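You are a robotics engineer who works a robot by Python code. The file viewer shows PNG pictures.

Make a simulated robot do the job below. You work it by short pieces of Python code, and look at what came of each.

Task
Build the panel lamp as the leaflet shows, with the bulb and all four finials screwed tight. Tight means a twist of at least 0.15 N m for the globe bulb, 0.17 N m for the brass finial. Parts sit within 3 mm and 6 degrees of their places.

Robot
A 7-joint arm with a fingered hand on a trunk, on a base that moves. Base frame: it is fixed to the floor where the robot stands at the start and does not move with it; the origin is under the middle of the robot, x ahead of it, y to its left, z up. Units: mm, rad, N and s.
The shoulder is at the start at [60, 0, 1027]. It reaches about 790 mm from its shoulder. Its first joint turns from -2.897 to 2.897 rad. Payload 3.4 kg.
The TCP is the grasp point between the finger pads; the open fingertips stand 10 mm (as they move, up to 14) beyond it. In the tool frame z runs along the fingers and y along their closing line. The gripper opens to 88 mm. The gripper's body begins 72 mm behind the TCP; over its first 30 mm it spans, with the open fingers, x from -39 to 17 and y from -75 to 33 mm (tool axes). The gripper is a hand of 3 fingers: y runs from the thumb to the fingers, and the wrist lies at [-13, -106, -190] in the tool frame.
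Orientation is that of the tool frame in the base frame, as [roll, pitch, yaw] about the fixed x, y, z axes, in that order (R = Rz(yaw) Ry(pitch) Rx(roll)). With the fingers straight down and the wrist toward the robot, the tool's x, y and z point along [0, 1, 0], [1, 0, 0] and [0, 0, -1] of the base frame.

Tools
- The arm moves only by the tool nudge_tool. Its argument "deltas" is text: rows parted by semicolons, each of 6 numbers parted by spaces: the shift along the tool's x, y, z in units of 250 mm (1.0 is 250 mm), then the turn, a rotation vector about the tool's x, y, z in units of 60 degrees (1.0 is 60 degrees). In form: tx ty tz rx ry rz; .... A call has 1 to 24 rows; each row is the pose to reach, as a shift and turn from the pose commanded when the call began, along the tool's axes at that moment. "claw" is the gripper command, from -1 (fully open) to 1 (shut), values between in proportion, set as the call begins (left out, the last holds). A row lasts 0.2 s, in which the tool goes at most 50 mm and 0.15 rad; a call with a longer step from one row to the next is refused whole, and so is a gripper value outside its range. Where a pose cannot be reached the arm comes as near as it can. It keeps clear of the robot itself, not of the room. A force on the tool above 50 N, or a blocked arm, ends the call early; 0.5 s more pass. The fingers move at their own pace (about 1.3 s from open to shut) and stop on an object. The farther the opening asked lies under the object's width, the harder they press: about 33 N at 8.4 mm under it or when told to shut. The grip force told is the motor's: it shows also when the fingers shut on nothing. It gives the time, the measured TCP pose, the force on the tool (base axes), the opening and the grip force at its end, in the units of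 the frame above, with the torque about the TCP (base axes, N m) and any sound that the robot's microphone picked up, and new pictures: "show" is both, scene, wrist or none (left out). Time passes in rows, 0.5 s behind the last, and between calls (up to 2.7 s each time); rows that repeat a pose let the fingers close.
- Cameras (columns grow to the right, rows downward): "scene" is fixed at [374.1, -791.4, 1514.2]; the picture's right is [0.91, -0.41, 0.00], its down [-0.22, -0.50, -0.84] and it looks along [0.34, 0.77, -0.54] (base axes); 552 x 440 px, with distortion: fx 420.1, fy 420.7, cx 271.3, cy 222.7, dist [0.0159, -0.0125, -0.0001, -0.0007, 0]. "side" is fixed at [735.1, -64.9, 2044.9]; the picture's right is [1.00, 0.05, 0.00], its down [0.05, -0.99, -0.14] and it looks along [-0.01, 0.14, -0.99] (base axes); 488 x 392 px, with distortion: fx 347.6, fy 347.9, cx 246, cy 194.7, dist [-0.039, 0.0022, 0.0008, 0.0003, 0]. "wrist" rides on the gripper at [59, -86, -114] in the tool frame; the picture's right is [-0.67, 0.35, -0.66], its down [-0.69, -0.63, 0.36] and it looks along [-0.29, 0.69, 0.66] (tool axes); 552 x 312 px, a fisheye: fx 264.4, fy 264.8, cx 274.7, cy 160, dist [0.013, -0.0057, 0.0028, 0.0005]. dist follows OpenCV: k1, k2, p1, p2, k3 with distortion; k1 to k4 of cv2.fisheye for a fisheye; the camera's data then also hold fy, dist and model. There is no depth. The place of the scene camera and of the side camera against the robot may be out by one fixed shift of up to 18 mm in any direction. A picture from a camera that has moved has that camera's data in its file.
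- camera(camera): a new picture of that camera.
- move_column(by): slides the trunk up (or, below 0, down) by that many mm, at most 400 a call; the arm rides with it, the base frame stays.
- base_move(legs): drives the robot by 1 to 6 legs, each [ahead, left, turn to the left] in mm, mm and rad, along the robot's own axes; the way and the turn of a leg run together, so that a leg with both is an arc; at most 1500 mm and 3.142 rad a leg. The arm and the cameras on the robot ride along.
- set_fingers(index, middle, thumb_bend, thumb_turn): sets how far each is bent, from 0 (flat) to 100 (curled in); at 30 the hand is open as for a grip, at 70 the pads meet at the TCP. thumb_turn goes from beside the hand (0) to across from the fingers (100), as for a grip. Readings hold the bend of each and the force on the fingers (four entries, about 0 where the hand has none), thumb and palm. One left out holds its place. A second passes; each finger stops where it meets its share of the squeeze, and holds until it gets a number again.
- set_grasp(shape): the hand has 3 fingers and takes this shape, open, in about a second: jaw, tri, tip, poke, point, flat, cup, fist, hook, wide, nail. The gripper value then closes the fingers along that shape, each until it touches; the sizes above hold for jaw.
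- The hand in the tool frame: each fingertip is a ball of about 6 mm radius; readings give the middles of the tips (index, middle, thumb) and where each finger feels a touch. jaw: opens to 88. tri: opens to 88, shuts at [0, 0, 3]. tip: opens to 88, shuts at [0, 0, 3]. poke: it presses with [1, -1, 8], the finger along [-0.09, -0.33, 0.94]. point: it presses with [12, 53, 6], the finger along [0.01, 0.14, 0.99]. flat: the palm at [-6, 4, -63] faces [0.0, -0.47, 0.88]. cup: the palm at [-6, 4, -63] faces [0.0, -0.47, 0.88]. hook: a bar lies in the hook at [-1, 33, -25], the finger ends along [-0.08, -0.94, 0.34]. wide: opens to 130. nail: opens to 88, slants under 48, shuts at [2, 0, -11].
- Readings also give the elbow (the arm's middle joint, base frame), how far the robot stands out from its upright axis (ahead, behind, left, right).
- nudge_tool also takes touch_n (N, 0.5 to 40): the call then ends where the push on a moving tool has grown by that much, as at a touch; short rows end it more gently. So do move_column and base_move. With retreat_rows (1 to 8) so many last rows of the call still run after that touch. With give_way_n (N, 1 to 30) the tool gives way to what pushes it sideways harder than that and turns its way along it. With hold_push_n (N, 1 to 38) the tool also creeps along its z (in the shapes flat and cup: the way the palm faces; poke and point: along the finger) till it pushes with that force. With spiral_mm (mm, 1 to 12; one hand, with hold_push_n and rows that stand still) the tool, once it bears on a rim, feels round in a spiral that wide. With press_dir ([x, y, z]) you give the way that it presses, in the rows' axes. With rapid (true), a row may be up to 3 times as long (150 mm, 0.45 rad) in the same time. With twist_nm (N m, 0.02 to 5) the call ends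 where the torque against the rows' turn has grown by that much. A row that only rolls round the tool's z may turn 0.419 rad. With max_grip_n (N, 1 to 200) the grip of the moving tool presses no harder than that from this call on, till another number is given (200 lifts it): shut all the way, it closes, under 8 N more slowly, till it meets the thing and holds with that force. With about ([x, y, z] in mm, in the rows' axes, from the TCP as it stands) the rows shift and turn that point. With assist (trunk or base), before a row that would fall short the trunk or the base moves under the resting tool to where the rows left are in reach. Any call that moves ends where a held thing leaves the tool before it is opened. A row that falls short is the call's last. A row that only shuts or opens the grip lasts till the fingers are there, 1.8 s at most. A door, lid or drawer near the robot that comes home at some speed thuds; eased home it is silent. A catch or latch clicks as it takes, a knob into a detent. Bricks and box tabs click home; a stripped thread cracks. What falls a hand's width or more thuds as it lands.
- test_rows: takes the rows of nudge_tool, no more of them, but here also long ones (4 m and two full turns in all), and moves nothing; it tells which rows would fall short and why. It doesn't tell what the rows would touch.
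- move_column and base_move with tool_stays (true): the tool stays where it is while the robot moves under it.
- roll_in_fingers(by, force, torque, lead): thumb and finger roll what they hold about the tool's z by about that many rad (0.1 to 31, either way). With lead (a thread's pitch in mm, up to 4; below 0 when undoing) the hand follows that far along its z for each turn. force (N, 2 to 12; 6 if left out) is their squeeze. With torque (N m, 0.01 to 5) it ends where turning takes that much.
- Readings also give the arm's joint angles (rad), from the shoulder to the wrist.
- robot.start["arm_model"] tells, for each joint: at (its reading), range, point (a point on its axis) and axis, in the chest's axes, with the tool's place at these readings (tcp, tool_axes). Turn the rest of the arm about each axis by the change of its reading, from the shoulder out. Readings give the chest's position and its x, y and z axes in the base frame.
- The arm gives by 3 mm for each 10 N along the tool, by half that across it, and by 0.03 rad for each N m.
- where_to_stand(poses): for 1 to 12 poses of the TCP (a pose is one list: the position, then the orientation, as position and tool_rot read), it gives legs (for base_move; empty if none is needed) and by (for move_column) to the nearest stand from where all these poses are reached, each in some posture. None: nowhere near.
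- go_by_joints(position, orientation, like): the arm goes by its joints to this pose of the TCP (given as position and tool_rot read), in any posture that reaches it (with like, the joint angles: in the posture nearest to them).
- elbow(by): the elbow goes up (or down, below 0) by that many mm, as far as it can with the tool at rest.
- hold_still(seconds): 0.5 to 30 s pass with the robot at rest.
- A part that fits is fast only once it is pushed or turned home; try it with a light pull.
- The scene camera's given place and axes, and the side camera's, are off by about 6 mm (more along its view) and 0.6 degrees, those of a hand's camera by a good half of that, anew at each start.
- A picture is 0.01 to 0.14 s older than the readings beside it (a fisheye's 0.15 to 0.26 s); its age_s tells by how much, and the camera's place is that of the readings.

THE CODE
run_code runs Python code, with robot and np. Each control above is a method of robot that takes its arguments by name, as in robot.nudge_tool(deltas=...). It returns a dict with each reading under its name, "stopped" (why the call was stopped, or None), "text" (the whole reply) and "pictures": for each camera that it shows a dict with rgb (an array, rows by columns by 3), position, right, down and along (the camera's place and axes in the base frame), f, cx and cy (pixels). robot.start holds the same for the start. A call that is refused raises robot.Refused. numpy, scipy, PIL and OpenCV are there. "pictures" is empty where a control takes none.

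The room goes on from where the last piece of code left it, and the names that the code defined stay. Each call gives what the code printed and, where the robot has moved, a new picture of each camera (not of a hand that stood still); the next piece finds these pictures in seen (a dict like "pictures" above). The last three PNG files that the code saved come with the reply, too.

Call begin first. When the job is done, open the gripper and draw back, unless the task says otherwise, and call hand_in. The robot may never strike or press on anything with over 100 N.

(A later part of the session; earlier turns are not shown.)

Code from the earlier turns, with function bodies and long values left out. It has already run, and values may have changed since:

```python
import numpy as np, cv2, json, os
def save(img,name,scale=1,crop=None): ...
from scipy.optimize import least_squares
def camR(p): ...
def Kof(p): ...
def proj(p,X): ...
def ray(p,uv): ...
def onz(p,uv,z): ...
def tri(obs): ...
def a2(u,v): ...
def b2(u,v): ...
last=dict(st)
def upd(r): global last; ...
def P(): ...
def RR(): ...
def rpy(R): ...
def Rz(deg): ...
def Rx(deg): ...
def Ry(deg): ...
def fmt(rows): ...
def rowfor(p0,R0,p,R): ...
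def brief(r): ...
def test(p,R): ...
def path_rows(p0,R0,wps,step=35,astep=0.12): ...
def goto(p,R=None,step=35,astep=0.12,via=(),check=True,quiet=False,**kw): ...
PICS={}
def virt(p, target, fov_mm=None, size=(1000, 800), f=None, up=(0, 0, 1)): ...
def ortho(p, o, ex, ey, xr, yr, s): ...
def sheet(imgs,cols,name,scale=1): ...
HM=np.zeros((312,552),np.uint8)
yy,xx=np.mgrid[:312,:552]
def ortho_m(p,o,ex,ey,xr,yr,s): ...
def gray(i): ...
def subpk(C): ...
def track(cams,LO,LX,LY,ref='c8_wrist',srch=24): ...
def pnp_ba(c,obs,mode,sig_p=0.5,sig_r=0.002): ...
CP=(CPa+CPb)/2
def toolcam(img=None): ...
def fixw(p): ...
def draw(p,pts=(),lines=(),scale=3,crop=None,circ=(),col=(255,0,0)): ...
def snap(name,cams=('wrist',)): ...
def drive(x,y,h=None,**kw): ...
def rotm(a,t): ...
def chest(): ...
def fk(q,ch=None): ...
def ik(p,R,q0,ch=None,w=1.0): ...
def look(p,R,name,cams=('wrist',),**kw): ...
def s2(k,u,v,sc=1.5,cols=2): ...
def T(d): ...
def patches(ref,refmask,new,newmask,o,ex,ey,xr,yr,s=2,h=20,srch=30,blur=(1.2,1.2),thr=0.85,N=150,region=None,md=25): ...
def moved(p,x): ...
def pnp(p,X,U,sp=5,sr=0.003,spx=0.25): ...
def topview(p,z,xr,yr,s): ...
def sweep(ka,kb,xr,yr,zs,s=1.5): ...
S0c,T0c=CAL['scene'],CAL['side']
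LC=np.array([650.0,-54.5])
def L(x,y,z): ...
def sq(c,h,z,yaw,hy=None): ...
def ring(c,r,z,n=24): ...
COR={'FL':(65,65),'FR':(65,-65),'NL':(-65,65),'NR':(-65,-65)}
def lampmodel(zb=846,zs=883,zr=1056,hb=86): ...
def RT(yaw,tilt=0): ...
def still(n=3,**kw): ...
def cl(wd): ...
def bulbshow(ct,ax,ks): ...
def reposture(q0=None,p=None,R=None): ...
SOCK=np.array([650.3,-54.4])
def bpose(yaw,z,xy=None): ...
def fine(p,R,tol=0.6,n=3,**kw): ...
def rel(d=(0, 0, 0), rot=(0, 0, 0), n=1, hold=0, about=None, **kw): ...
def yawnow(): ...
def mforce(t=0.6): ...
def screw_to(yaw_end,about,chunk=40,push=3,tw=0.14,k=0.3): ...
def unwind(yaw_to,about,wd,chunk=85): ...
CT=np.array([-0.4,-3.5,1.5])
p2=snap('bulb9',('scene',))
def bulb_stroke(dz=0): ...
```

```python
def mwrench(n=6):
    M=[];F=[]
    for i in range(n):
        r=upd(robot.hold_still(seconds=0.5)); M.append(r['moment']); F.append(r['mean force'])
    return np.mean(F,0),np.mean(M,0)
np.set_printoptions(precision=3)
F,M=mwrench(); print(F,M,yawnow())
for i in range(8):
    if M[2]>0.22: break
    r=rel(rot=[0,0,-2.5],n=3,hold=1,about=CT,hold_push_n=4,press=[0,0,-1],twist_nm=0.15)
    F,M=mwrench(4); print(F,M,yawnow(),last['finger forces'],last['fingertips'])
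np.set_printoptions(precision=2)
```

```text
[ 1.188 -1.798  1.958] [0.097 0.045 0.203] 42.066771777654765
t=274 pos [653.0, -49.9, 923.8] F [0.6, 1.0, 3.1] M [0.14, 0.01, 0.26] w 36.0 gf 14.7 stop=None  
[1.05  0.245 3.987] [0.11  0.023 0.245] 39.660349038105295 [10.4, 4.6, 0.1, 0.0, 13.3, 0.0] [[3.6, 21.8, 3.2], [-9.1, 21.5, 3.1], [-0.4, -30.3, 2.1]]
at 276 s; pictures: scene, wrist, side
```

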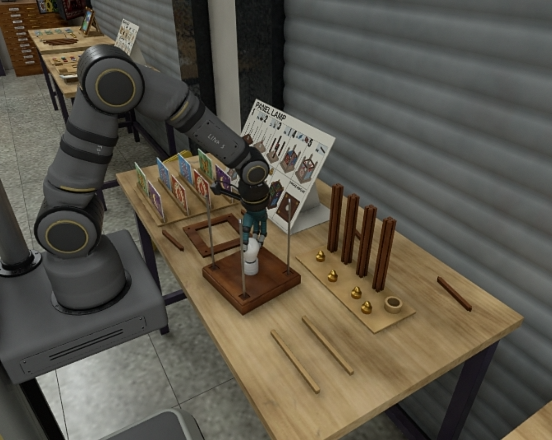

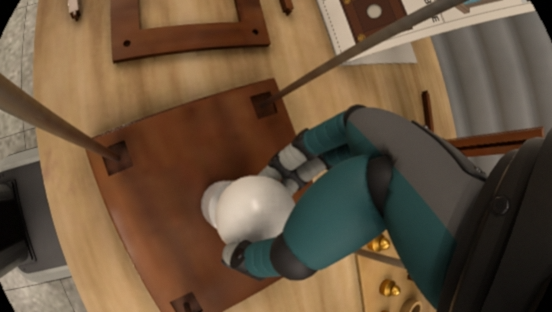

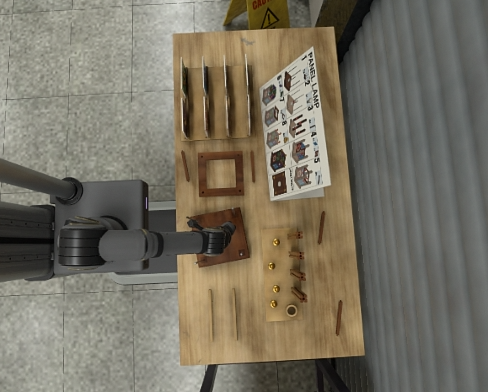

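```python
unwind(100,CT,62)
r=still(8,claw=1,max_grip_n=15); print(mwrench(3))
np.set_printoptions(precision=3)
for i in range(8):
    r=rel(rot=[0,0,-3],n=3,hold=1,about=CT,hold_push_n=4,press=[0,0,-1],twist_nm=0.2)
    F,M=mwrench(4); print(F,M,yawnow())
    if M[2]>0.21: break
np.set_printoptions(precision=2)
```

```text
t=280 pos [649.8, -49.9, 920.6] F [0.2, 0.6, -0.3] M [-0.02, 0.01, -0.01] w 62.0 gf 0.1 stop=None  
(array([0.32, 1.65, 0.03]), array([ 0.04, -0.01,  0.  ]))
t=286 pos [648.6, -49.1, 920.1] F [-0.6, 1.5, 3.8] M [0.06, 0.04, 0.07] w 36.7 gf 14.7 stop=None  
[-0.015  1.37   3.633] [0.015 0.065 0.118] 97.19592898854373
t=289 pos [648.8, -49.2, 920.0] F [0.4, 1.7, 3.5] M [0.01, 0.11, 0.23] w 36.3 gf 14.9 stop=None  
[0.065 1.822 3.442] [-0.007  0.105  0.235] 94.27384423337652
at 291 s; pictures: scene, wrist, side
```

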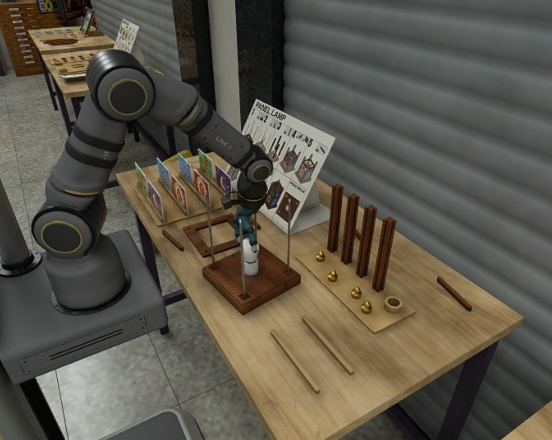

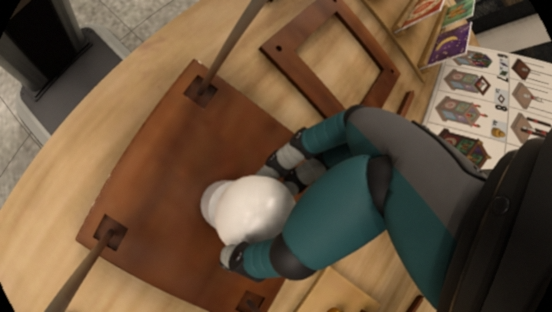

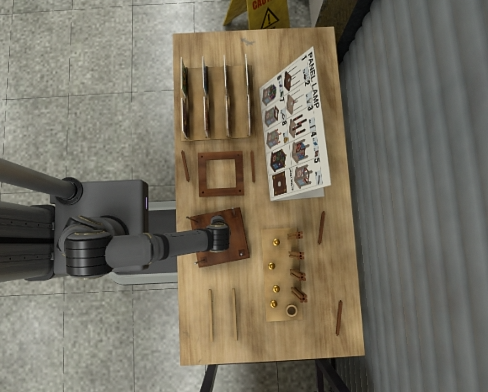

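```python
rel([0,0,1],rot=[0,0,3],n=2,about=CT)
still(4,claw=cl(66))
goto(P()+[0,0,60],RR(),step=12,touch_n=4)
goto([650,-54,1140],RR(),step=30)
look([660,-70,1130],RT(14,15),'l1',('wrist','scene'))
look([640,-110,1130],RT(45,10),'l2')
look([660,-30,1130],RT(-15,15),'l3')
v=virt(PICS['bulb1_wrist'],[914.5,-217,1022],45,(800,800),up=(1,0,0)); save(v['rgb'],'a.png')
sheet([virt(PICS['l1_wrist'],L(x,y,1050),40,(400,500))['rgb'] for x,y in COR.values()],4,'b.png')
```

```text
t=292 pos [648.9, -49.0, 920.0] F [2.1, 0.9, 0.8] M [0.01, 0.08, 0.13] w 36.3 gf 15.0 stop=None  
t=297 pos [648.7, -49.2, 978.1] F [-0.3, -0.2, -0.5] M [0.0, 0.01, 0.03] w 66.7 gf 0.1 stop=None err [ 0.4  0.3 -1.5] 0.002
t=299 pos [648.4, -53.5, 1142.2] F [0.5, -0.1, 0.7] M [0.01, -0.01, -0.03] w 66.7 gf 0.1 stop=None err [-1.6  0.5  2.2] 0.007
t=302 pos [660.1, -70.3, 1127.3] F [-0.4, 0.2, 0.4] M [-0.02, 0.02, 0.02] w 66.7 gf 0.0 stop=None err [ 0.1 -0.3 -2.7] 0.003
l1 [0.55, -0.147, 0.365, 1.915, 0.206, 1.005, -0.401]
t=304 pos [639.4, -110.1, 1131.6] F [0.1, -0.3, 0.9] M [0.0, -0.02, 0.03] w 66.7 gf 0.1 stop=None err [-0.6 -0.1  1.6] 0.003
l2 [0.546, -0.136, 0.145, 1.918, 0.473, 1.169, -1.232]
t=307 pos [661.3, -28.9, 1131.1] F [-0.1, 0.8, -1.1] M [-0.02, 0.0, 0.01] w 66.7 gf 0.0 stop=None err [1.3 1.1 1.1] 0.005
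l3 [0.667, -0.178, 0.663, 1.906, -0.031, 1.019, 0.38]
at 307 s; pictures: scene, wrist, side, a.png, b.png
```

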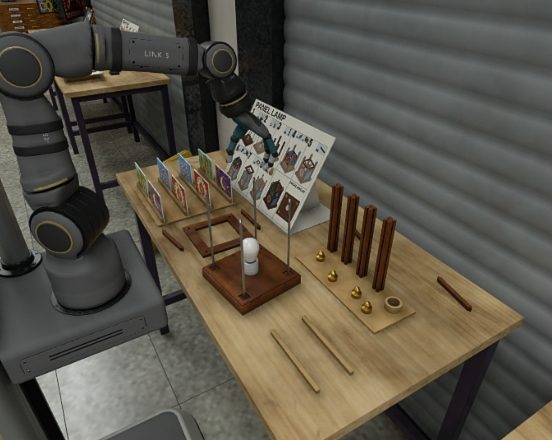

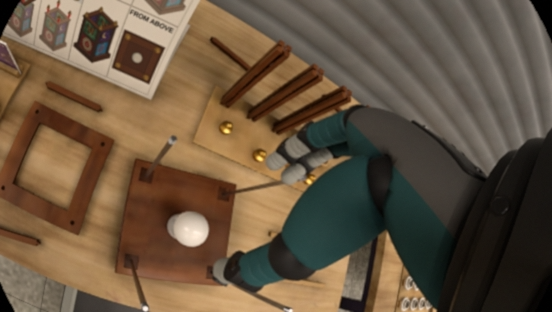

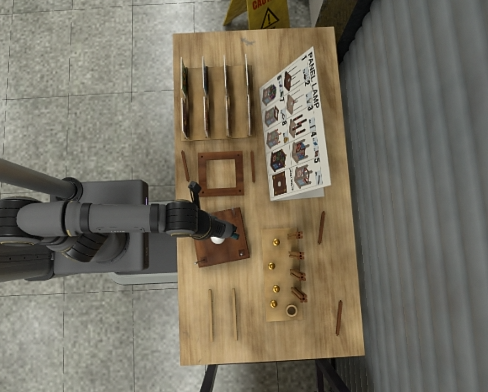

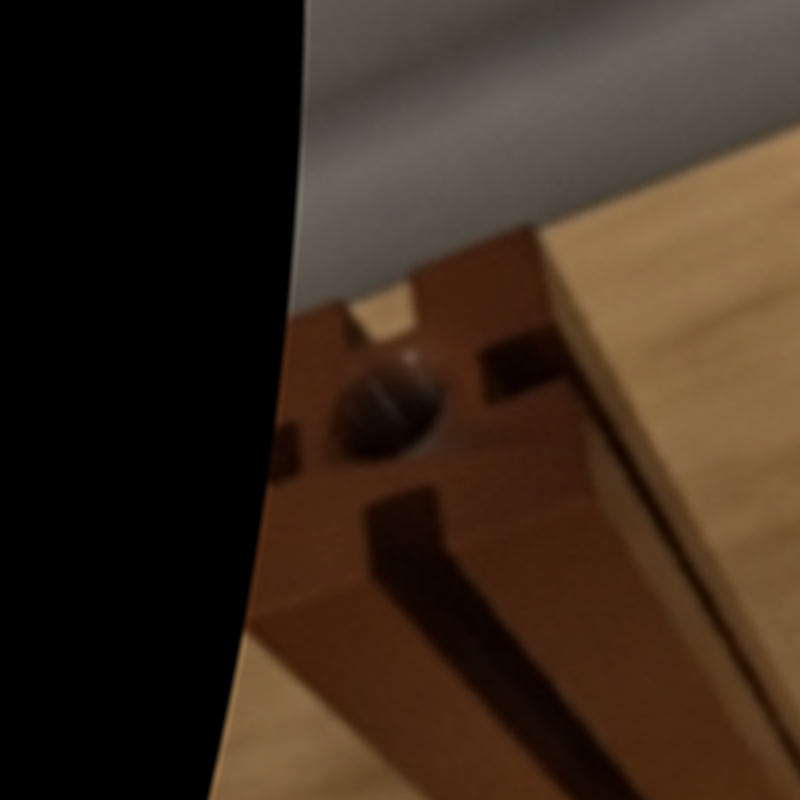

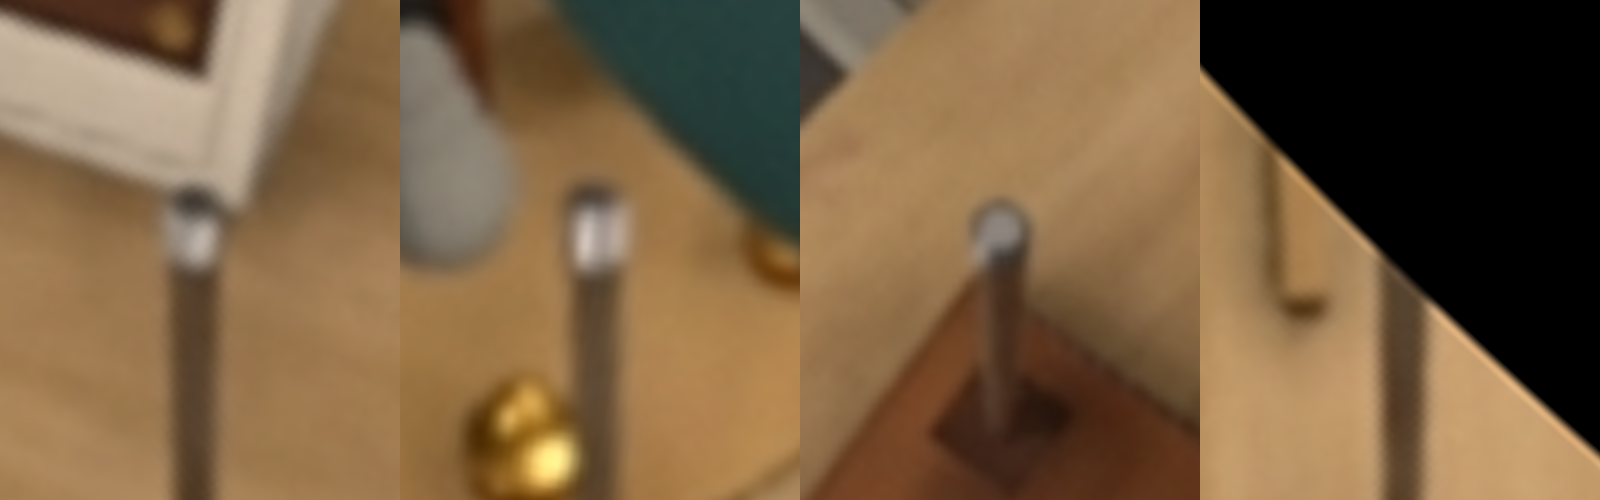

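```python
from scipy.ndimage import map_coordinates
HM2=np.zeros((312,552),np.uint8)
cv2.fillPoly(HM2,[np.array([[300,312],[270,290],[228,275],[222,235],[255,215],[246,180],[262,155],[300,122],[345,100],[400,108],[480,168],[520,135],[552,120],[552,312]])],1)
HM2[np.hypot(xx-274.7,yy-160)>285]=1
HM3=HM|HM2
cv2.fillPoly(HM3,[np.array([[200,280],[222,235],[262,200],[290,230],[240,300]])],1)
def segdist(c,X,A,Bq):
    # least distance between sight lines c->X and the segment A-B
    t=np.linspace(0,1,41)[:,None]; S=np.array(A)+(np.array(Bq)-np.array(A))*t
    d=X-c; Ld=np.linalg.norm(d,axis=1); d=d/Ld[:,None]
    s=np.clip((S-c)@d.T,0,Ld-0.5)
    return np.linalg.norm(c+s[...,None]*d[None]-S[:,None],axis=2).min(0)
def meas(p,X,Tn,srch,mask=None,pol=None,thr=4):
    img=cv2.GaussianBlur(p['rgb'].astype(np.float32),(0,0),0.6)
    u=proj(p,X); t=proj(p,X+Tn*0.5)-u; t/=np.linalg.norm(t,axis=1,keepdims=True)+1e-9; n=np.c_[-t[:,1],t[:,0]]
    s=np.arange(-srch-1,srch+1.01,0.25)
    prof=0
    for o in (-1,0,1):
        Q=u[:,None]+n[:,None]*s[None,:,None]+t[:,None]*o
        prof=prof+np.stack([map_coordinates(img[...,c_],[Q[...,1],Q[...,0]],order=1,mode='nearest') for c_ in range(3)],-1)/3
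    g=(prof[:,4:]-prof[:,:-4]); sg=s[2:-2]
    G=np.linalg.norm(g,axis=2)
    G=cv2.GaussianBlur(G,(5,1),1.0)
    W=G*np.exp(-0.5*(sg/(srch*0.9))**2)
    loc=np.zeros_like(G,bool); loc[:,1:-1]=(G[:,1:-1]>=G[:,:-2])&(G[:,1:-1]>G[:,2:])
    i=np.argmax(W*loc,1); r_=np.arange(len(X)); ok=loc[r_,i]&(G[r_,i]>thr); i=np.clip(i,1,len(sg)-2)
    a,b,c_=G[r_,i-1],G[r_,i],G[r_,i+1]; off=sg[i]+0.25*0.5*(a-c_)/(a-2*b+c_-1e-9)
    H,Wd=img.shape[:2]; ok&=(u[:,0]>4)&(u[:,0]<Wd-5)&(u[:,1]>4)&(u[:,1]<H-5)
    if mask is not None: ok&=mask[np.clip(u[:,1].astype(int),0,H-1),np.clip(u[:,0].astype(int),0,Wd-1)]==0
    return u+n*off[:,None],n,ok,G[r_,i]
def seg(A,Bq,n,m=0.08):
    A=np.array(A,float);Bq=np.array(Bq,float); t=np.linspace(m,1-m,n)[:,None]
    return A+(Bq-A)*t,np.tile((Bq-A)/np.linalg.norm(Bq-A),(n,1))
def bar(c,A,Bq,r,n,m=0.02):
    X,Tn=seg(A,Bq,n,m); e=np.cross(Tn,X-c); e/=np.linalg.norm(e,axis=1,keepdims=True)
    return np.r_[X+r*e,X-r*e],np.r_[Tn,Tn]
def cat(Ls): return np.concatenate([l[0] for l in Ls]),np.concatenate([l[1] for l in Ls])
def efit(views,model,x0,sig,srchs=(4,2.5,1.5),occ=None,mask=HM3,camsig=None,spx=0.35,verbose=True,thr=4):
    # model(x,p) gives points and tangents; camsig lets each view's pose give way
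    x0=np.array(x0,float); sig=np.array(sig,float); nx=len(x0); nv=len(views)
    x=np.r_[x0,np.zeros(6*nv if camsig else 0)]
    cam=lambda x,i: moved(views[i],x[nx+6*i:nx+6*i+6]) if camsig else views[i]
    for sr in srchs:
        Ms=[]
        for i in range(nv):
            p=cam(x,i); X,Tn=model(x[:nx],views[i])
            U,n,ok,G=meas(p,X,Tn,sr,mask if p['model']=='fisheye' else None,thr=thr)
            for A,Bq,r in (occ(x[:nx],views[i]) if callable(occ) else (occ or [])): ok&=segdist(p['position'],X,A,Bq)>r
            Ms.append((U,n,ok,np.clip(G/25,0.15,1)))
        def f(x):
            r=[]
            for i in range(nv):
                X,_=model(x[:nx],views[i]); U,n,ok,wt=Ms[i]
                r.append((((proj(cam(x,i),X)-U)*n).sum(1)*wt/spx)[ok])
            r.append((x[:nx]-x0)/sig)
            if camsig: r.append((x[nx:].reshape(-1,6)/np.repeat(camsig,3)).ravel())
            return np.concatenate(r)
        sc=np.r_[sig,np.tile(np.repeat(camsig,3),nv)] if camsig else sig
        s=least_squares(f,x,loss='cauchy',x_scale=sc); x=s.x
    no=sum(m[2].sum() for m in Ms); sd=np.sqrt(np.diag(np.linalg.pinv(s.jac.T@s.jac)))
    if verbose: print('fit',x[:nx],'+-',sd[:nx],'n',no,'med %.2f px'%(np.median(np.abs(s.fun[:no]))*spx))
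    return x[:nx],[cam(x,i) for i in range(nv)],Ms
def showfit(p,M,scale=3,crop=None,lines=()):
    img=draw(p,lines=lines,scale=scale,crop=crop); o=np.array(crop[:2]) if crop else 0
    for u in M[0][M[2]]: cv2.circle(img,tuple(((u-o+.5)*scale-.5).round().astype(int).tolist()),1,(0,255,0),-1)
    return img
def Lx(x,a,b,z): return np.r_[x[:2]+(Rz(x[2])@[a,b,0])[:2],z]
def rodmodel(x,p,which=COR,h=None):
    h=x[3] if len(x)>3 else 65; Ls=[]
    for k in which:
        a,b=np.array(COR[k])/65*h
        Ls.append(bar(p['position'],Lx(x,a,b,870),Lx(x,a,b,1042),2.5,24)); Ls.append(bar(p['position'],Lx(x,a,b,1047),Lx(x,a,b,1055),2.9,3))
    return cat(Ls)
BULBOCC=[(np.r_[LC,860],np.r_[LC,922],25)]
V=[PICS[k] for k in ['l1_wrist','l2_wrist','l3_wrist']]
for vs in [[v] for v in V]+[[PICS['b%d_wrist'%i]] for i in (1,2,3,4)]+[[S0c],[PICS['l1_scene']]]:
    x,cs,Ms=efit(vs,lambda x,p:rodmodel(x,p),[650,-54.5,14.05],[5,5,2],occ=BULBOCC)
x,cs,Ms=efit(V+[PICS['b%d_wrist'%i] for i in (1,2,3,4)]+[S0c],rodmodel,[650,-54.5,14.05,65],[5,5,2,2],occ=BULBOCC,camsig=(0.7,0.002))
for c_,v in zip(cs,V+[PICS['b%d_wrist'%i] for i in (1,2,3,4)]+[S0c]): print(c_['position']-v['position'])
save(showfit(cs[0],Ms[0],4,(30,60,330,312)),'a.png')
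```

```text
fit [649.73 -53.9   14.12] +- [0.06 0.07 0.03] n 173 med 0.12 px
fit [649.89 -54.62  14.56] +- [0.13 0.12 0.11] n 184 med 0.14 px
fit [647.88 -53.43  14.64] +- [0.71 0.18 0.45] n 126 med 0.09 px
fit [649.96 -54.18  14.19] +- [0.1  0.11 0.08] n 199 med 0.12 px
fit [649.65 -54.    14.22] +- [0.06 0.05 0.02] n 176 med 0.11 px
fit [649.68 -53.84  14.43] +- [0.16 0.07 0.16] n 110 med 0.07 px
fit [650.88 -54.    14.04] +- [0.05 0.07 0.03] n 163 med 0.11 px
fit [650.87 -52.    14.12] +- [0.4  1.   0.08] n 210 med 0.15 px
fit [650.9  -51.87  14.15] +- [0.4  1.03 0.08] n 209 med 0.15 px
fit [649.52 -53.88  14.19  64.91] +- [0.4  0.41 0.06 0.14] n 1343 med 0.11 px
[ 0.05 -0.28  0.  ]
[-1.07  0.75 -0.  ]
[ 1.26 -0.63  0.  ]
[-0.07  0.17  0.  ]
[ 0.11  0.62 -0.  ]
[ 0.18 -0.13 -0.  ]
[-0.24  0.01  0.  ]
[-0.01 -0.2  -0.  ]
at 307 s; pictures: a.png
```

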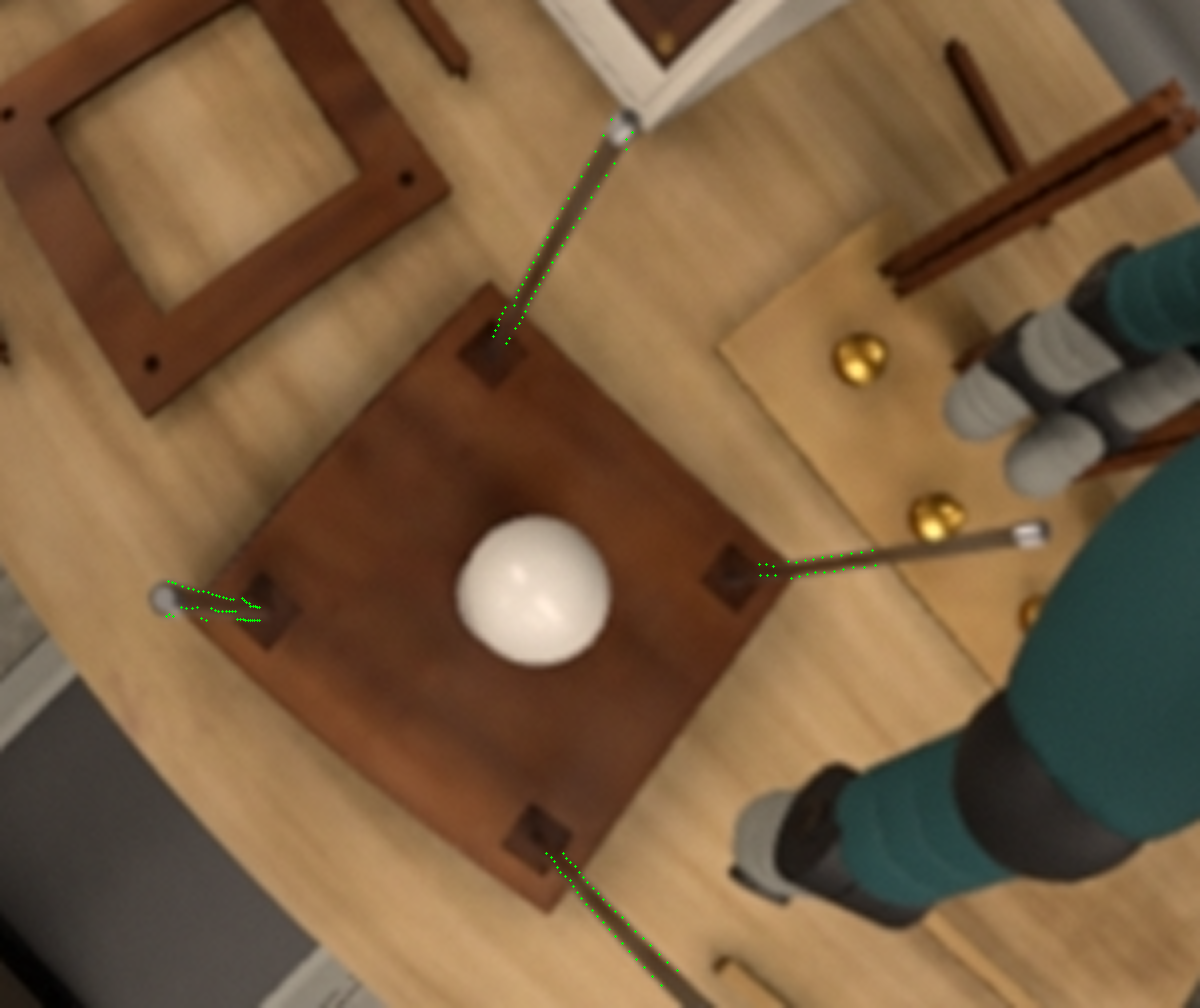

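```python
LC=np.array([649.6,-53.9]); LYAW=14.19
def boxsil(c,o,R,hs,n=(3,3,14),m=0.1):
    # silhouette edges of a box with middle o, axes R and half sizes hs, seen from c
    cl_=R.T@(c-o); hs=np.array(hs,float); Ls=[]
    for ax in range(3):
        a,b=[i for i in range(3) if i!=ax]
        for sa in(-1,1):
            for sb in(-1,1):
                if (sa*cl_[a]>hs[a])!=(sb*cl_[b]>hs[b]): Ls.append((ax,a,b,sa,sb))
    return Ls
def boxpts(o,R,hs,E,n=(3,3,14),m=0.1):
    Ls=[]
    for ax,a,b,sa,sb in E:
        if n[ax]==0: continue
        v=np.zeros(3); v[a]=sa*hs[a]; v[b]=sb*hs[b]; e=np.zeros(3); e[ax]=hs[ax]
        Ls.append(seg(o+R@(v-e),o+R@(v+e),n[ax],m))
    return cat(Ls) if Ls else (np.zeros((0,3)),np.zeros((0,3)))
P0=np.array([[894.6,-38,6],[901,-97.7,6],[907.8,-157.4,6],[914.5,-217,6]])
def postsmodel(x,p):
    Ls=[]
    for i in range(4):
        o=np.array([x[3*i],x[3*i+1],(x[12]+823)/2]); hs=np.array([x[13],x[13],(x[12]-823)/2])
        E=boxsil(p['position'],np.r_[P0[i,:2],922],Rz(P0[i,2]),[11,11,100])
        X,Tn=boxpts(o,Rz(x[3*i+2]),hs,E,n=(2,2,16),m=0.18)
        k=X[:,2]>830; Ls.append((X[k],Tn[k]))
    return cat(Ls)
V=[PICS[k+'_wrist'] for k in ['p1','p2','p3','bulb0','bulb1','bulb2','b2','b3','l1','l3']]+[S0c]
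x,cs,Ms=efit(V,postsmodel,np.r_[P0.ravel(),1022,11],[3,3,5]*4+[4,1],camsig=(0.7,0.002))
POSTS=x[:12].reshape(4,3); PTOP=x[12]
sheet([showfit(cs[i],Ms[i],2) for i in (0,1,4,7)],2,'a.png',0.75)
```

```text
fit [ 893.35  -37.83    4.74  899.37  -97.51    6.    905.57 -157.26    6.15  911.62 -216.96    5.88 1023.97    9.61] +- [0.56 0.43 0.48 0.52 0.41 0.61 0.5  0.39 0.62 0.49 0.39 0.49 0.75 0.02] n 917 med 0.08 px
at 307 s; pictures: a.png
```

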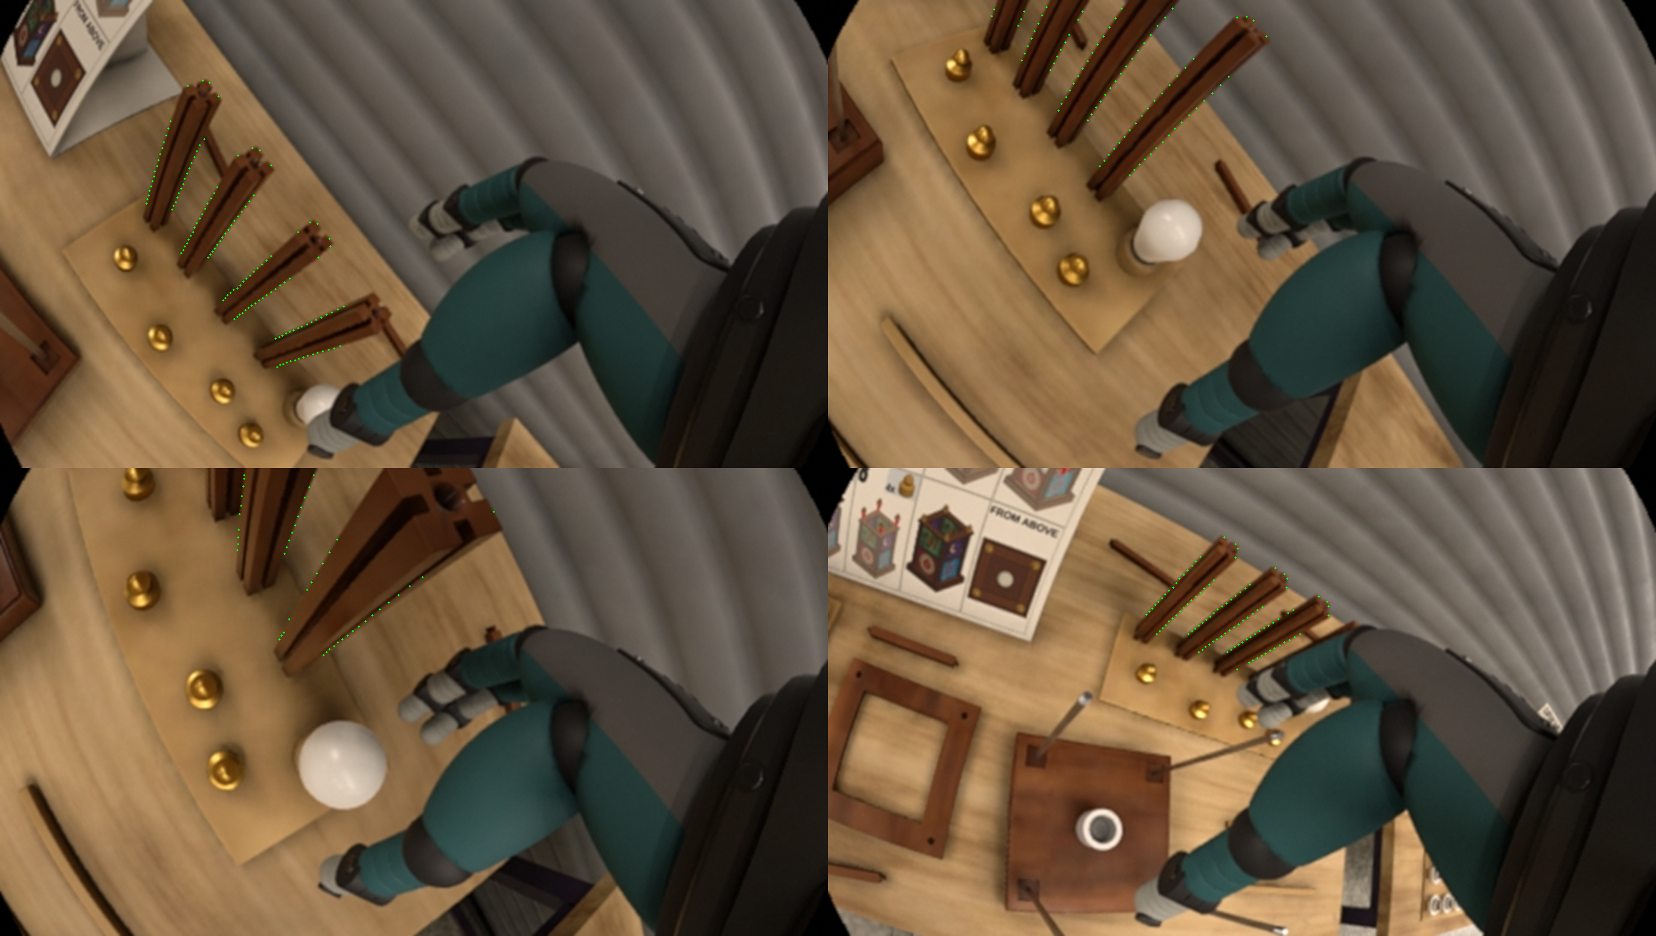

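```python
POSTS[:,2]=5.9
goto([740,-60,1160],RT(6))
reposture()
def postgrip(i,depth=25):
    R=RT(POSTS[i,2]); return np.r_[POSTS[i,:2],PTOP-depth]-R@[-1,0,0],R
def onepost(o0,yaw0,z0,z1,zmin=0):
    def m(x,p):
        E=boxsil(p['position'],np.r_[o0[:2],(z0+z1)/2],Rz(yaw0),[10,10,(z1-z0)/2])
        X,Tn=boxpts(np.r_[x[:2],(z0+z1)/2],Rz(x[2]),[9.7,9.7,(z1-z0)/2],E,n=(2,2,20),m=0.15)
        return X,Tn
    return m
pg,Rg=postgrip(0)
goto(pg+[0,0,70],Rg,claw=cl(50))
upd(robot.hold_still(seconds=0.5)); w=snap('g0')
x,cs,Ms=efit([w],postsmodel,np.r_[POSTS.ravel(),PTOP,9.6],[2,2,.5]*4+[1,.1])
save(showfit(w,Ms[0],2.5),'a.png')
```

```text
t=308 pos [740.1, -59.8, 1161.1] F [-0.2, -0.3, -0.3] M [0.0, 0.01, 0.0] w 66.7 gf 0.2 stop=None err [0.1 0.2 1.1] 0.010
q [ 0.12 -0.05  0.01  1.78  0.08  0.78 -0.15] e 0.00 path min [ 740.1   -60.28 1158.97] max [ 741.95  -59.8  1161.14]
t=310 pos [739.0, -60.4, 1160.7] F [0.0, 0.5, -0.5] M [-0.02, 0.06, 0.03] w 66.7 gf 0.0 stop=None [0.271, -0.045, 0.162, 1.778, 0.094, 0.773, -0.152]
t=312 pos [892.6, -36.4, 1068.1] F [0.6, 0.9, 0.3] M [0.03, -0.02, -0.02] w 50.9 gf 0.1 stop=None err [-0.6  0.4 -0.9] 0.007
fit [ 891.95  -38.64    5.89  898.73  -98.79    5.91  905.57 -157.26    5.9   911.62 -216.96    5.9  1024.26    9.78] +- [0.63 0.37 0.48 1.57 1.65 0.5  2.   2.   0.5  2.   2.   0.5  1.09 0.09] n 41 med 0.05 px
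at 312 s; pictures: scene, wrist, side, a.png
```

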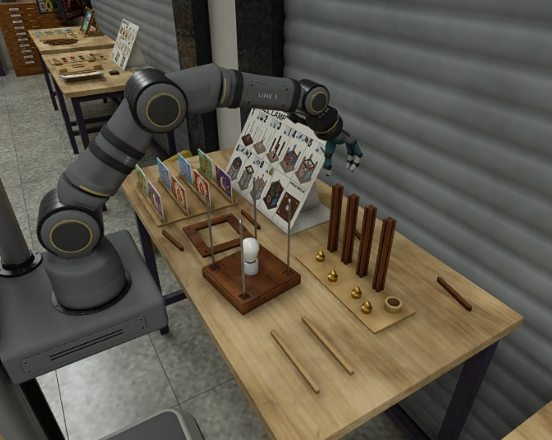

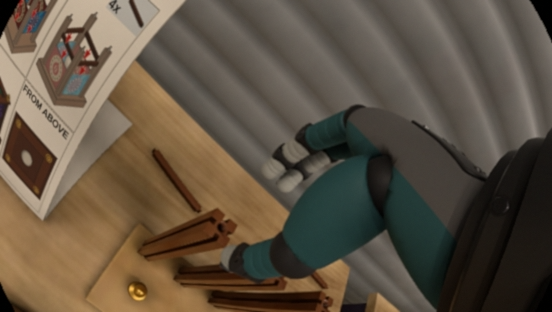

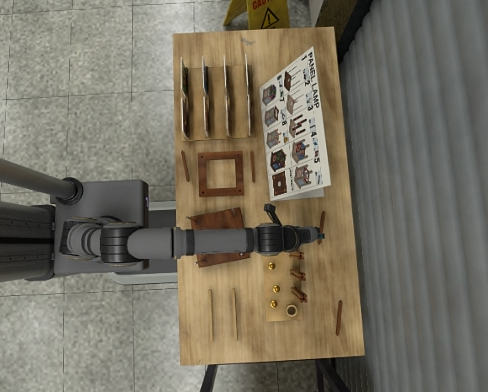

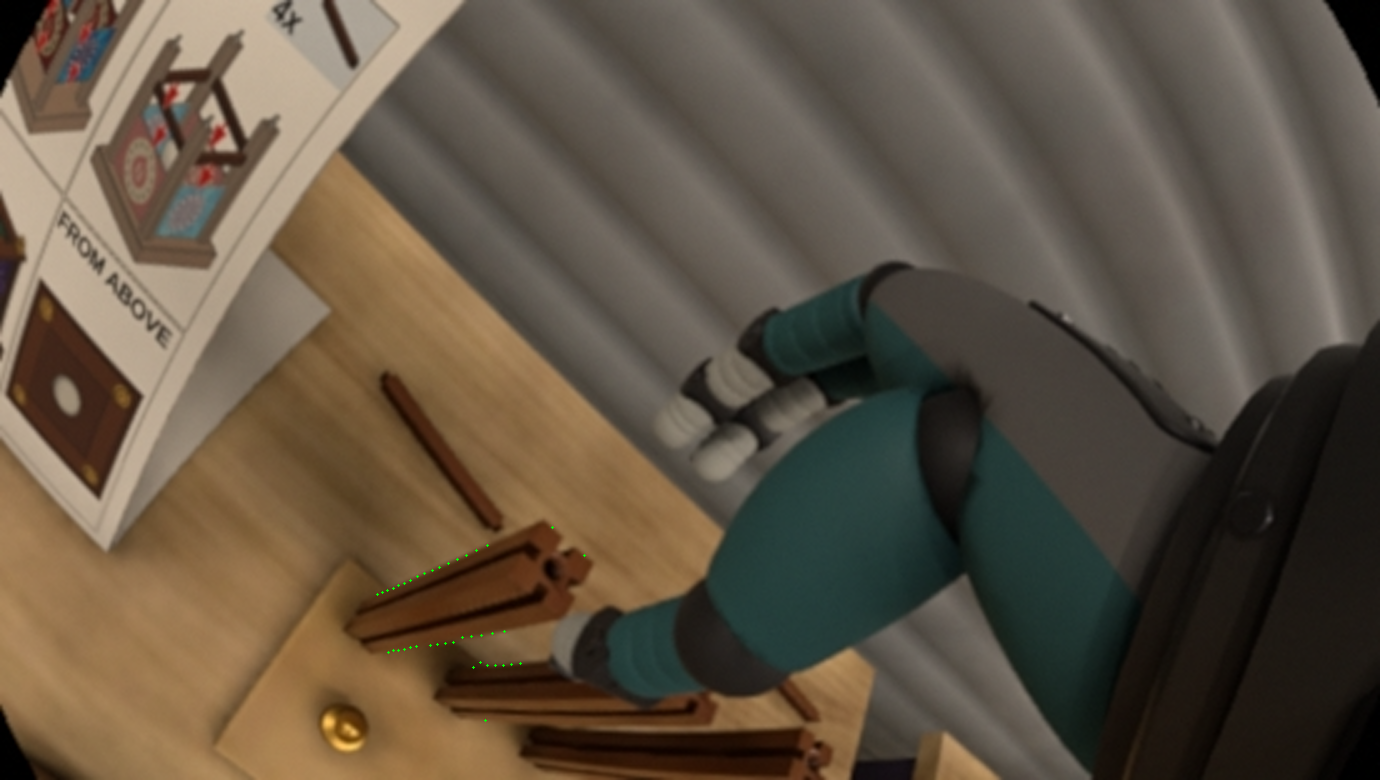

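```python
def handmask(tips):
    m=np.zeros((312,552),np.uint8); tc=toolcam()
    def disc(X,r):
        X=np.array(X,float); u=proj(tc,X)[0]; rp=r*264.4/np.linalg.norm(X-CP)*1.08
        return [u+rp*np.array([np.cos(t),np.sin(t)]) for t in np.linspace(0,6.28,16)]
    def hull(pts): cv2.fillConvexPoly(m,cv2.convexHull(np.array(pts).round().astype(np.int32)),1)
    i_,m_,t_=np.array(tips,float)
    hull(disc(t_,8.5)+disc(t_+[0,-5,-14],10.5)+[(275,235),(300,280),(310,270),(285,225)])
    hull([(272,240),(283,205),(320,168),(370,150),(400,230),(305,280),(280,272)])
    hull(disc(i_,8)+disc(m_,8)+disc(i_+[0,13,-12],9)+[(296,128),(345,100),(380,160),(320,185)])
    hull([(345,100),(400,108),(480,168),(552,120),(552,312),(430,312),(380,230)])
    hull([(478,168),(520,135),(552,120),(552,200)])
    m[np.hypot(xx-274.7,yy-160)>285]=1
    return m
_efit=efit
def efit(views,model,x0,sig,**kw):
    global meas
    return _efit(views,model,x0,sig,**kw)
_meas=meas
def meas(p,X,Tn,srch,mask=None,pol=None,thr=4):
    if p['model']=='fisheye' and 'tips' in p:
        if 'mask' not in p: p['mask']=handmask(p['tips'])
        mask=p['mask']
    return _meas(p,X,Tn,srch,mask,pol,thr)
pg=pg+[-0.8,-0.5,0]
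goto(pg,Rg,step=12,touch_n=3)
upd(robot.hold_still(seconds=0.5)); w=snap('g1')
x,cs,Ms=efit([w],postsmodel,np.r_[POSTS.ravel(),PTOP,9.7],[2,2,.5]*4+[1,.1])
print('post in tool',w['R'].T@(np.r_[x[:2],PTOP]-w['tcp']))
img=showfit(w,Ms[0],2.5); mk=cv2.resize(handmask(w['tips']),img.shape[1::-1]); img[mk>0]=img[mk>0]//2+60
save(img,'a.png')
```

```text
t=316 pos [893.8, -37.2, 1000.5] F [0.1, -0.1, 0.1] M [0.0, -0.06, 0.01] w 50.9 gf 0.0 stop=None err [1.4 0.1 1.5] 0.011
fit [ 891.5   -38.7     5.91  898.97  -99.29    5.92  905.15 -159.1     5.82  911.62 -216.96    5.9  1024.49    9.7 ] +- [1.19 0.58 0.5  0.93 1.28 0.49 1.22 1.82 0.52 2.   2.   0.5  0.92 0.09] n 63 med 0.07 px
post in tool [ -1.2   -2.45 -24.08]
at 316 s; pictures: scene, wrist, side, a.png
```

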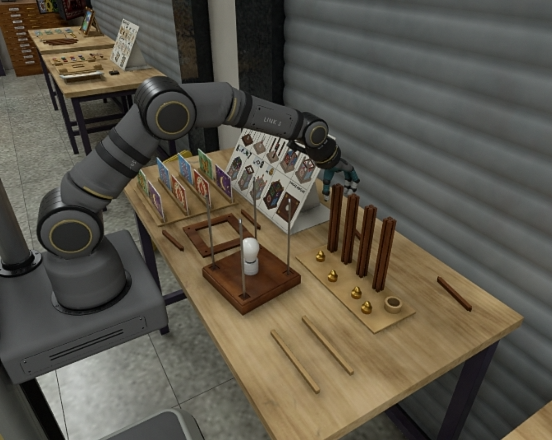

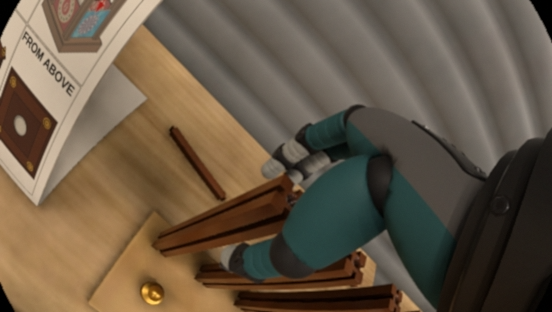

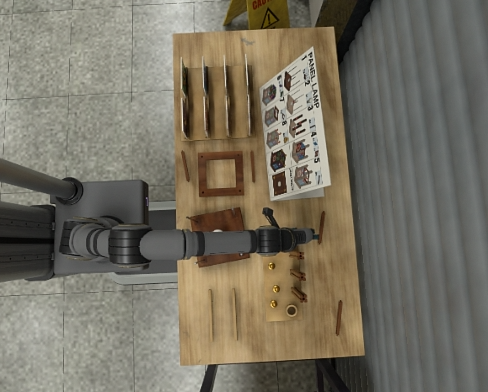

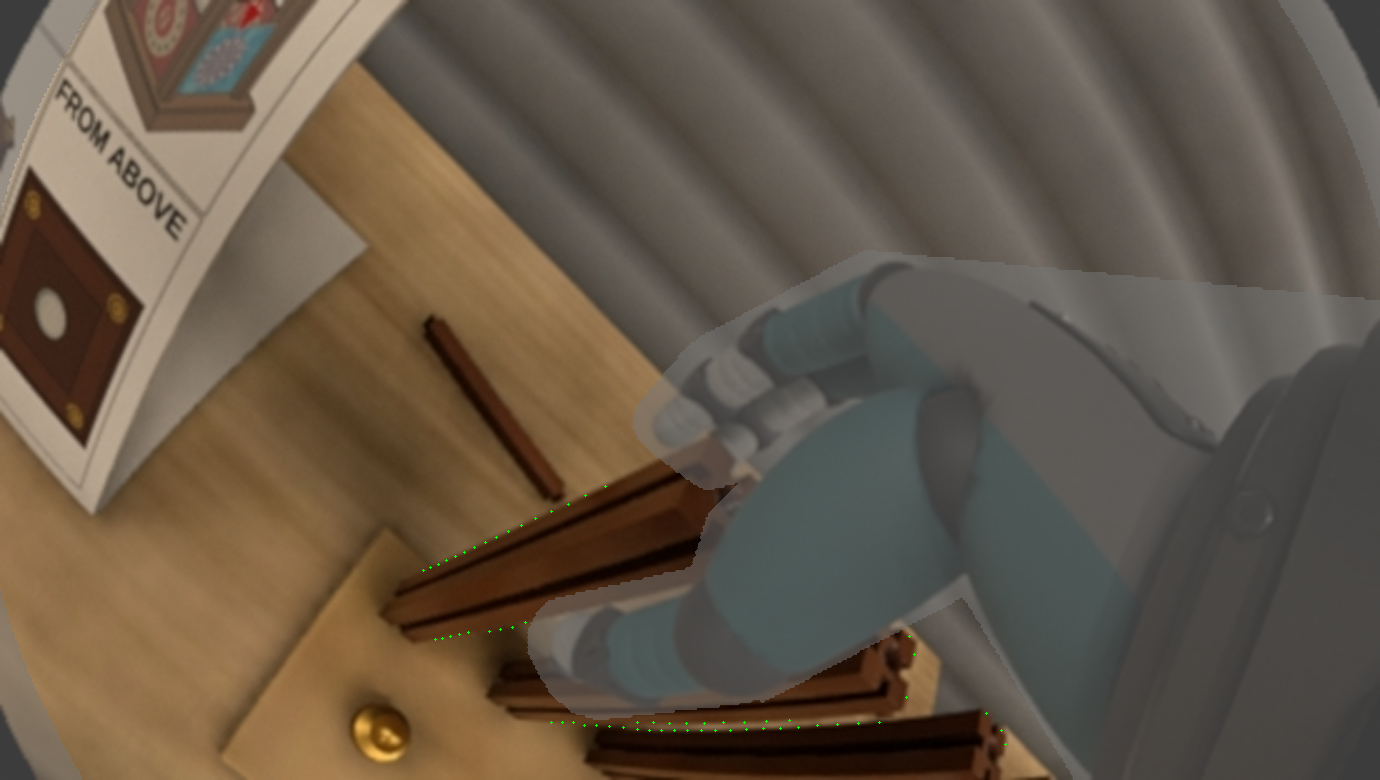

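```python
rel(RR()@[0,-1.8,0],hold=1)
still(3,claw=cl(30))
r=still(8,claw=1,max_grip_n=20); print(brief(r),r['mean force'],r['finger forces'],r['fingertips'],r.get('touch'))
w=snap('g2')
rel([0,0,40],n=8)
print(mforce(1),last['finger forces'],last['fingertips'])
w=snap('g3')
sheet([PICS['g2_wrist']['rgb'][130:,100:350],PICS['g3_wrist']['rgb'][130:,100:350]],1,'a.png',4)
```

```text
t=317 pos [892.8, -37.2, 1000.1] F [0.3, 0.7, -1.0] M [0.01, 0.0, 0.01] w 50.9 gf 0.1 stop=None  
t=320 pos [892.5, -37.6, 1000.2] F [0.1, 0.1, -0.2] M [0.03, -0.01, -0.01] w 12.4 gf 14.4 stop=None [0.15, 0.01, 0.09] [8.7, 3.5, 0.0, 0.0, 17.0, 0.0] [[4.8, 9.6, 3.2], [-9.1, 8.7, 3.0], [0.4, -14.1, 1.8]] [[5.0, 5.9, 2.9], [-8.4, 5.1, 2.7], [-0.5, -11.6, 2.5]]
t=322 pos [891.8, -37.7, 1041.1] F [1.1, -0.4, -0.4] M [0.0, 0.03, -0.01] w 12.4 gf 14.2 stop=None  
[ 0.04 -0.06 -0.46] [8.6, 3.4, 0.0, 0.0, 17.2, 0.0] [[4.8, 9.6, 3.2], [-9.1, 8.7, 3.0], [0.4, -14.1, 1.8]]
at 323 s; pictures: scene, wrist, side, a.png
```

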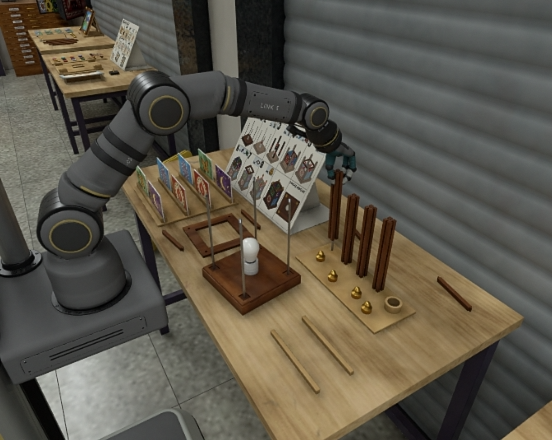

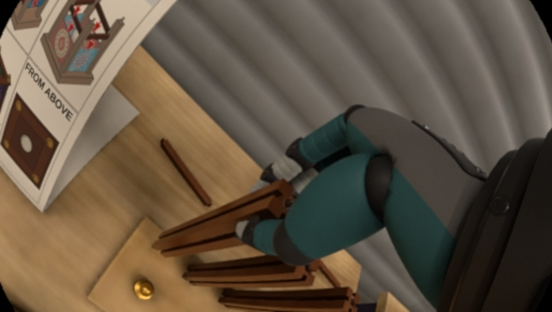

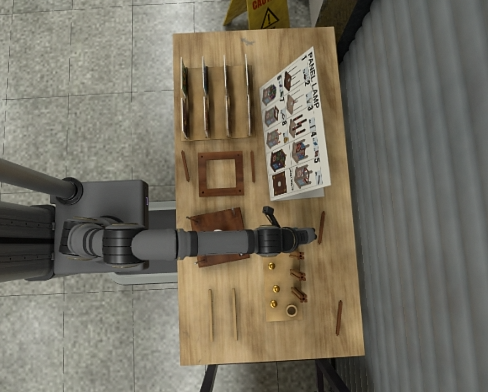

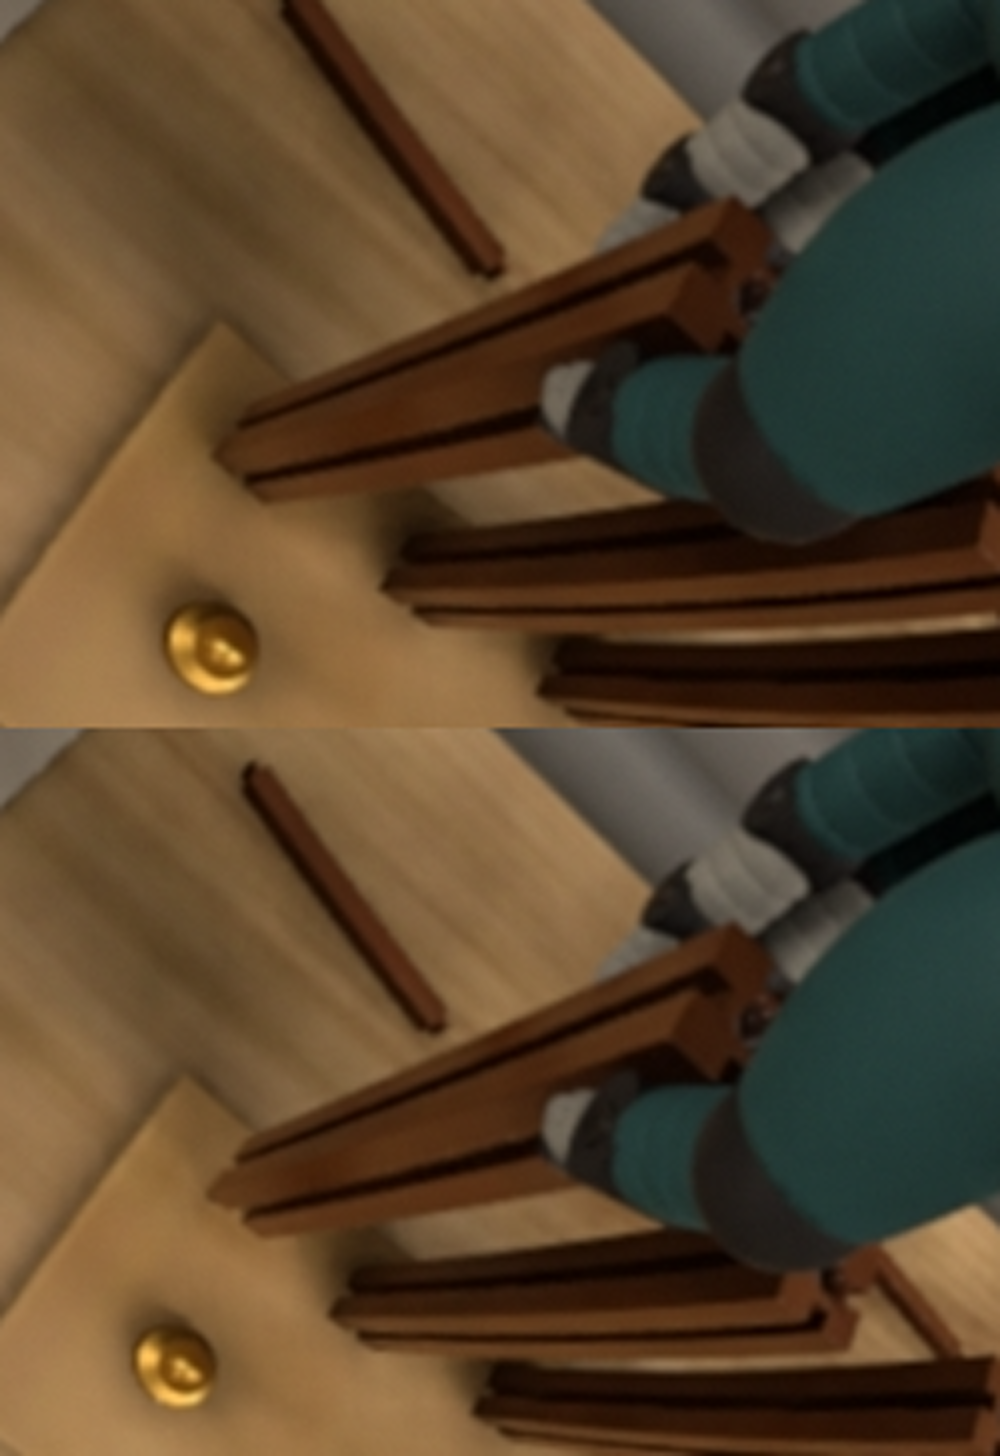

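```python
rel([0,0,70],n=10)
print(mforce(1),last['finger forces'],last['fingertips'])
o=snap('g4',('wrist','scene'))
save(o['scene']['rgb'],'a.png',8,(295,130,385,280))
```

```text
t=326 pos [892.1, -36.9, 1110.6] F [0.7, 0.2, -1.1] M [-0.04, -0.03, 0.02] w 11.0 gf 14.0 stop=None  
[-0.06 -0.06 -0.72] [7.8, 4.4, 0.0, 0.0, 16.8, 0.1] [[4.5, 8.0, 3.0], [-9.3, 10.1, 2.4], [-0.2, -13.4, 1.7]]
at 327 s; pictures: scene, wrist, side, a.png
```

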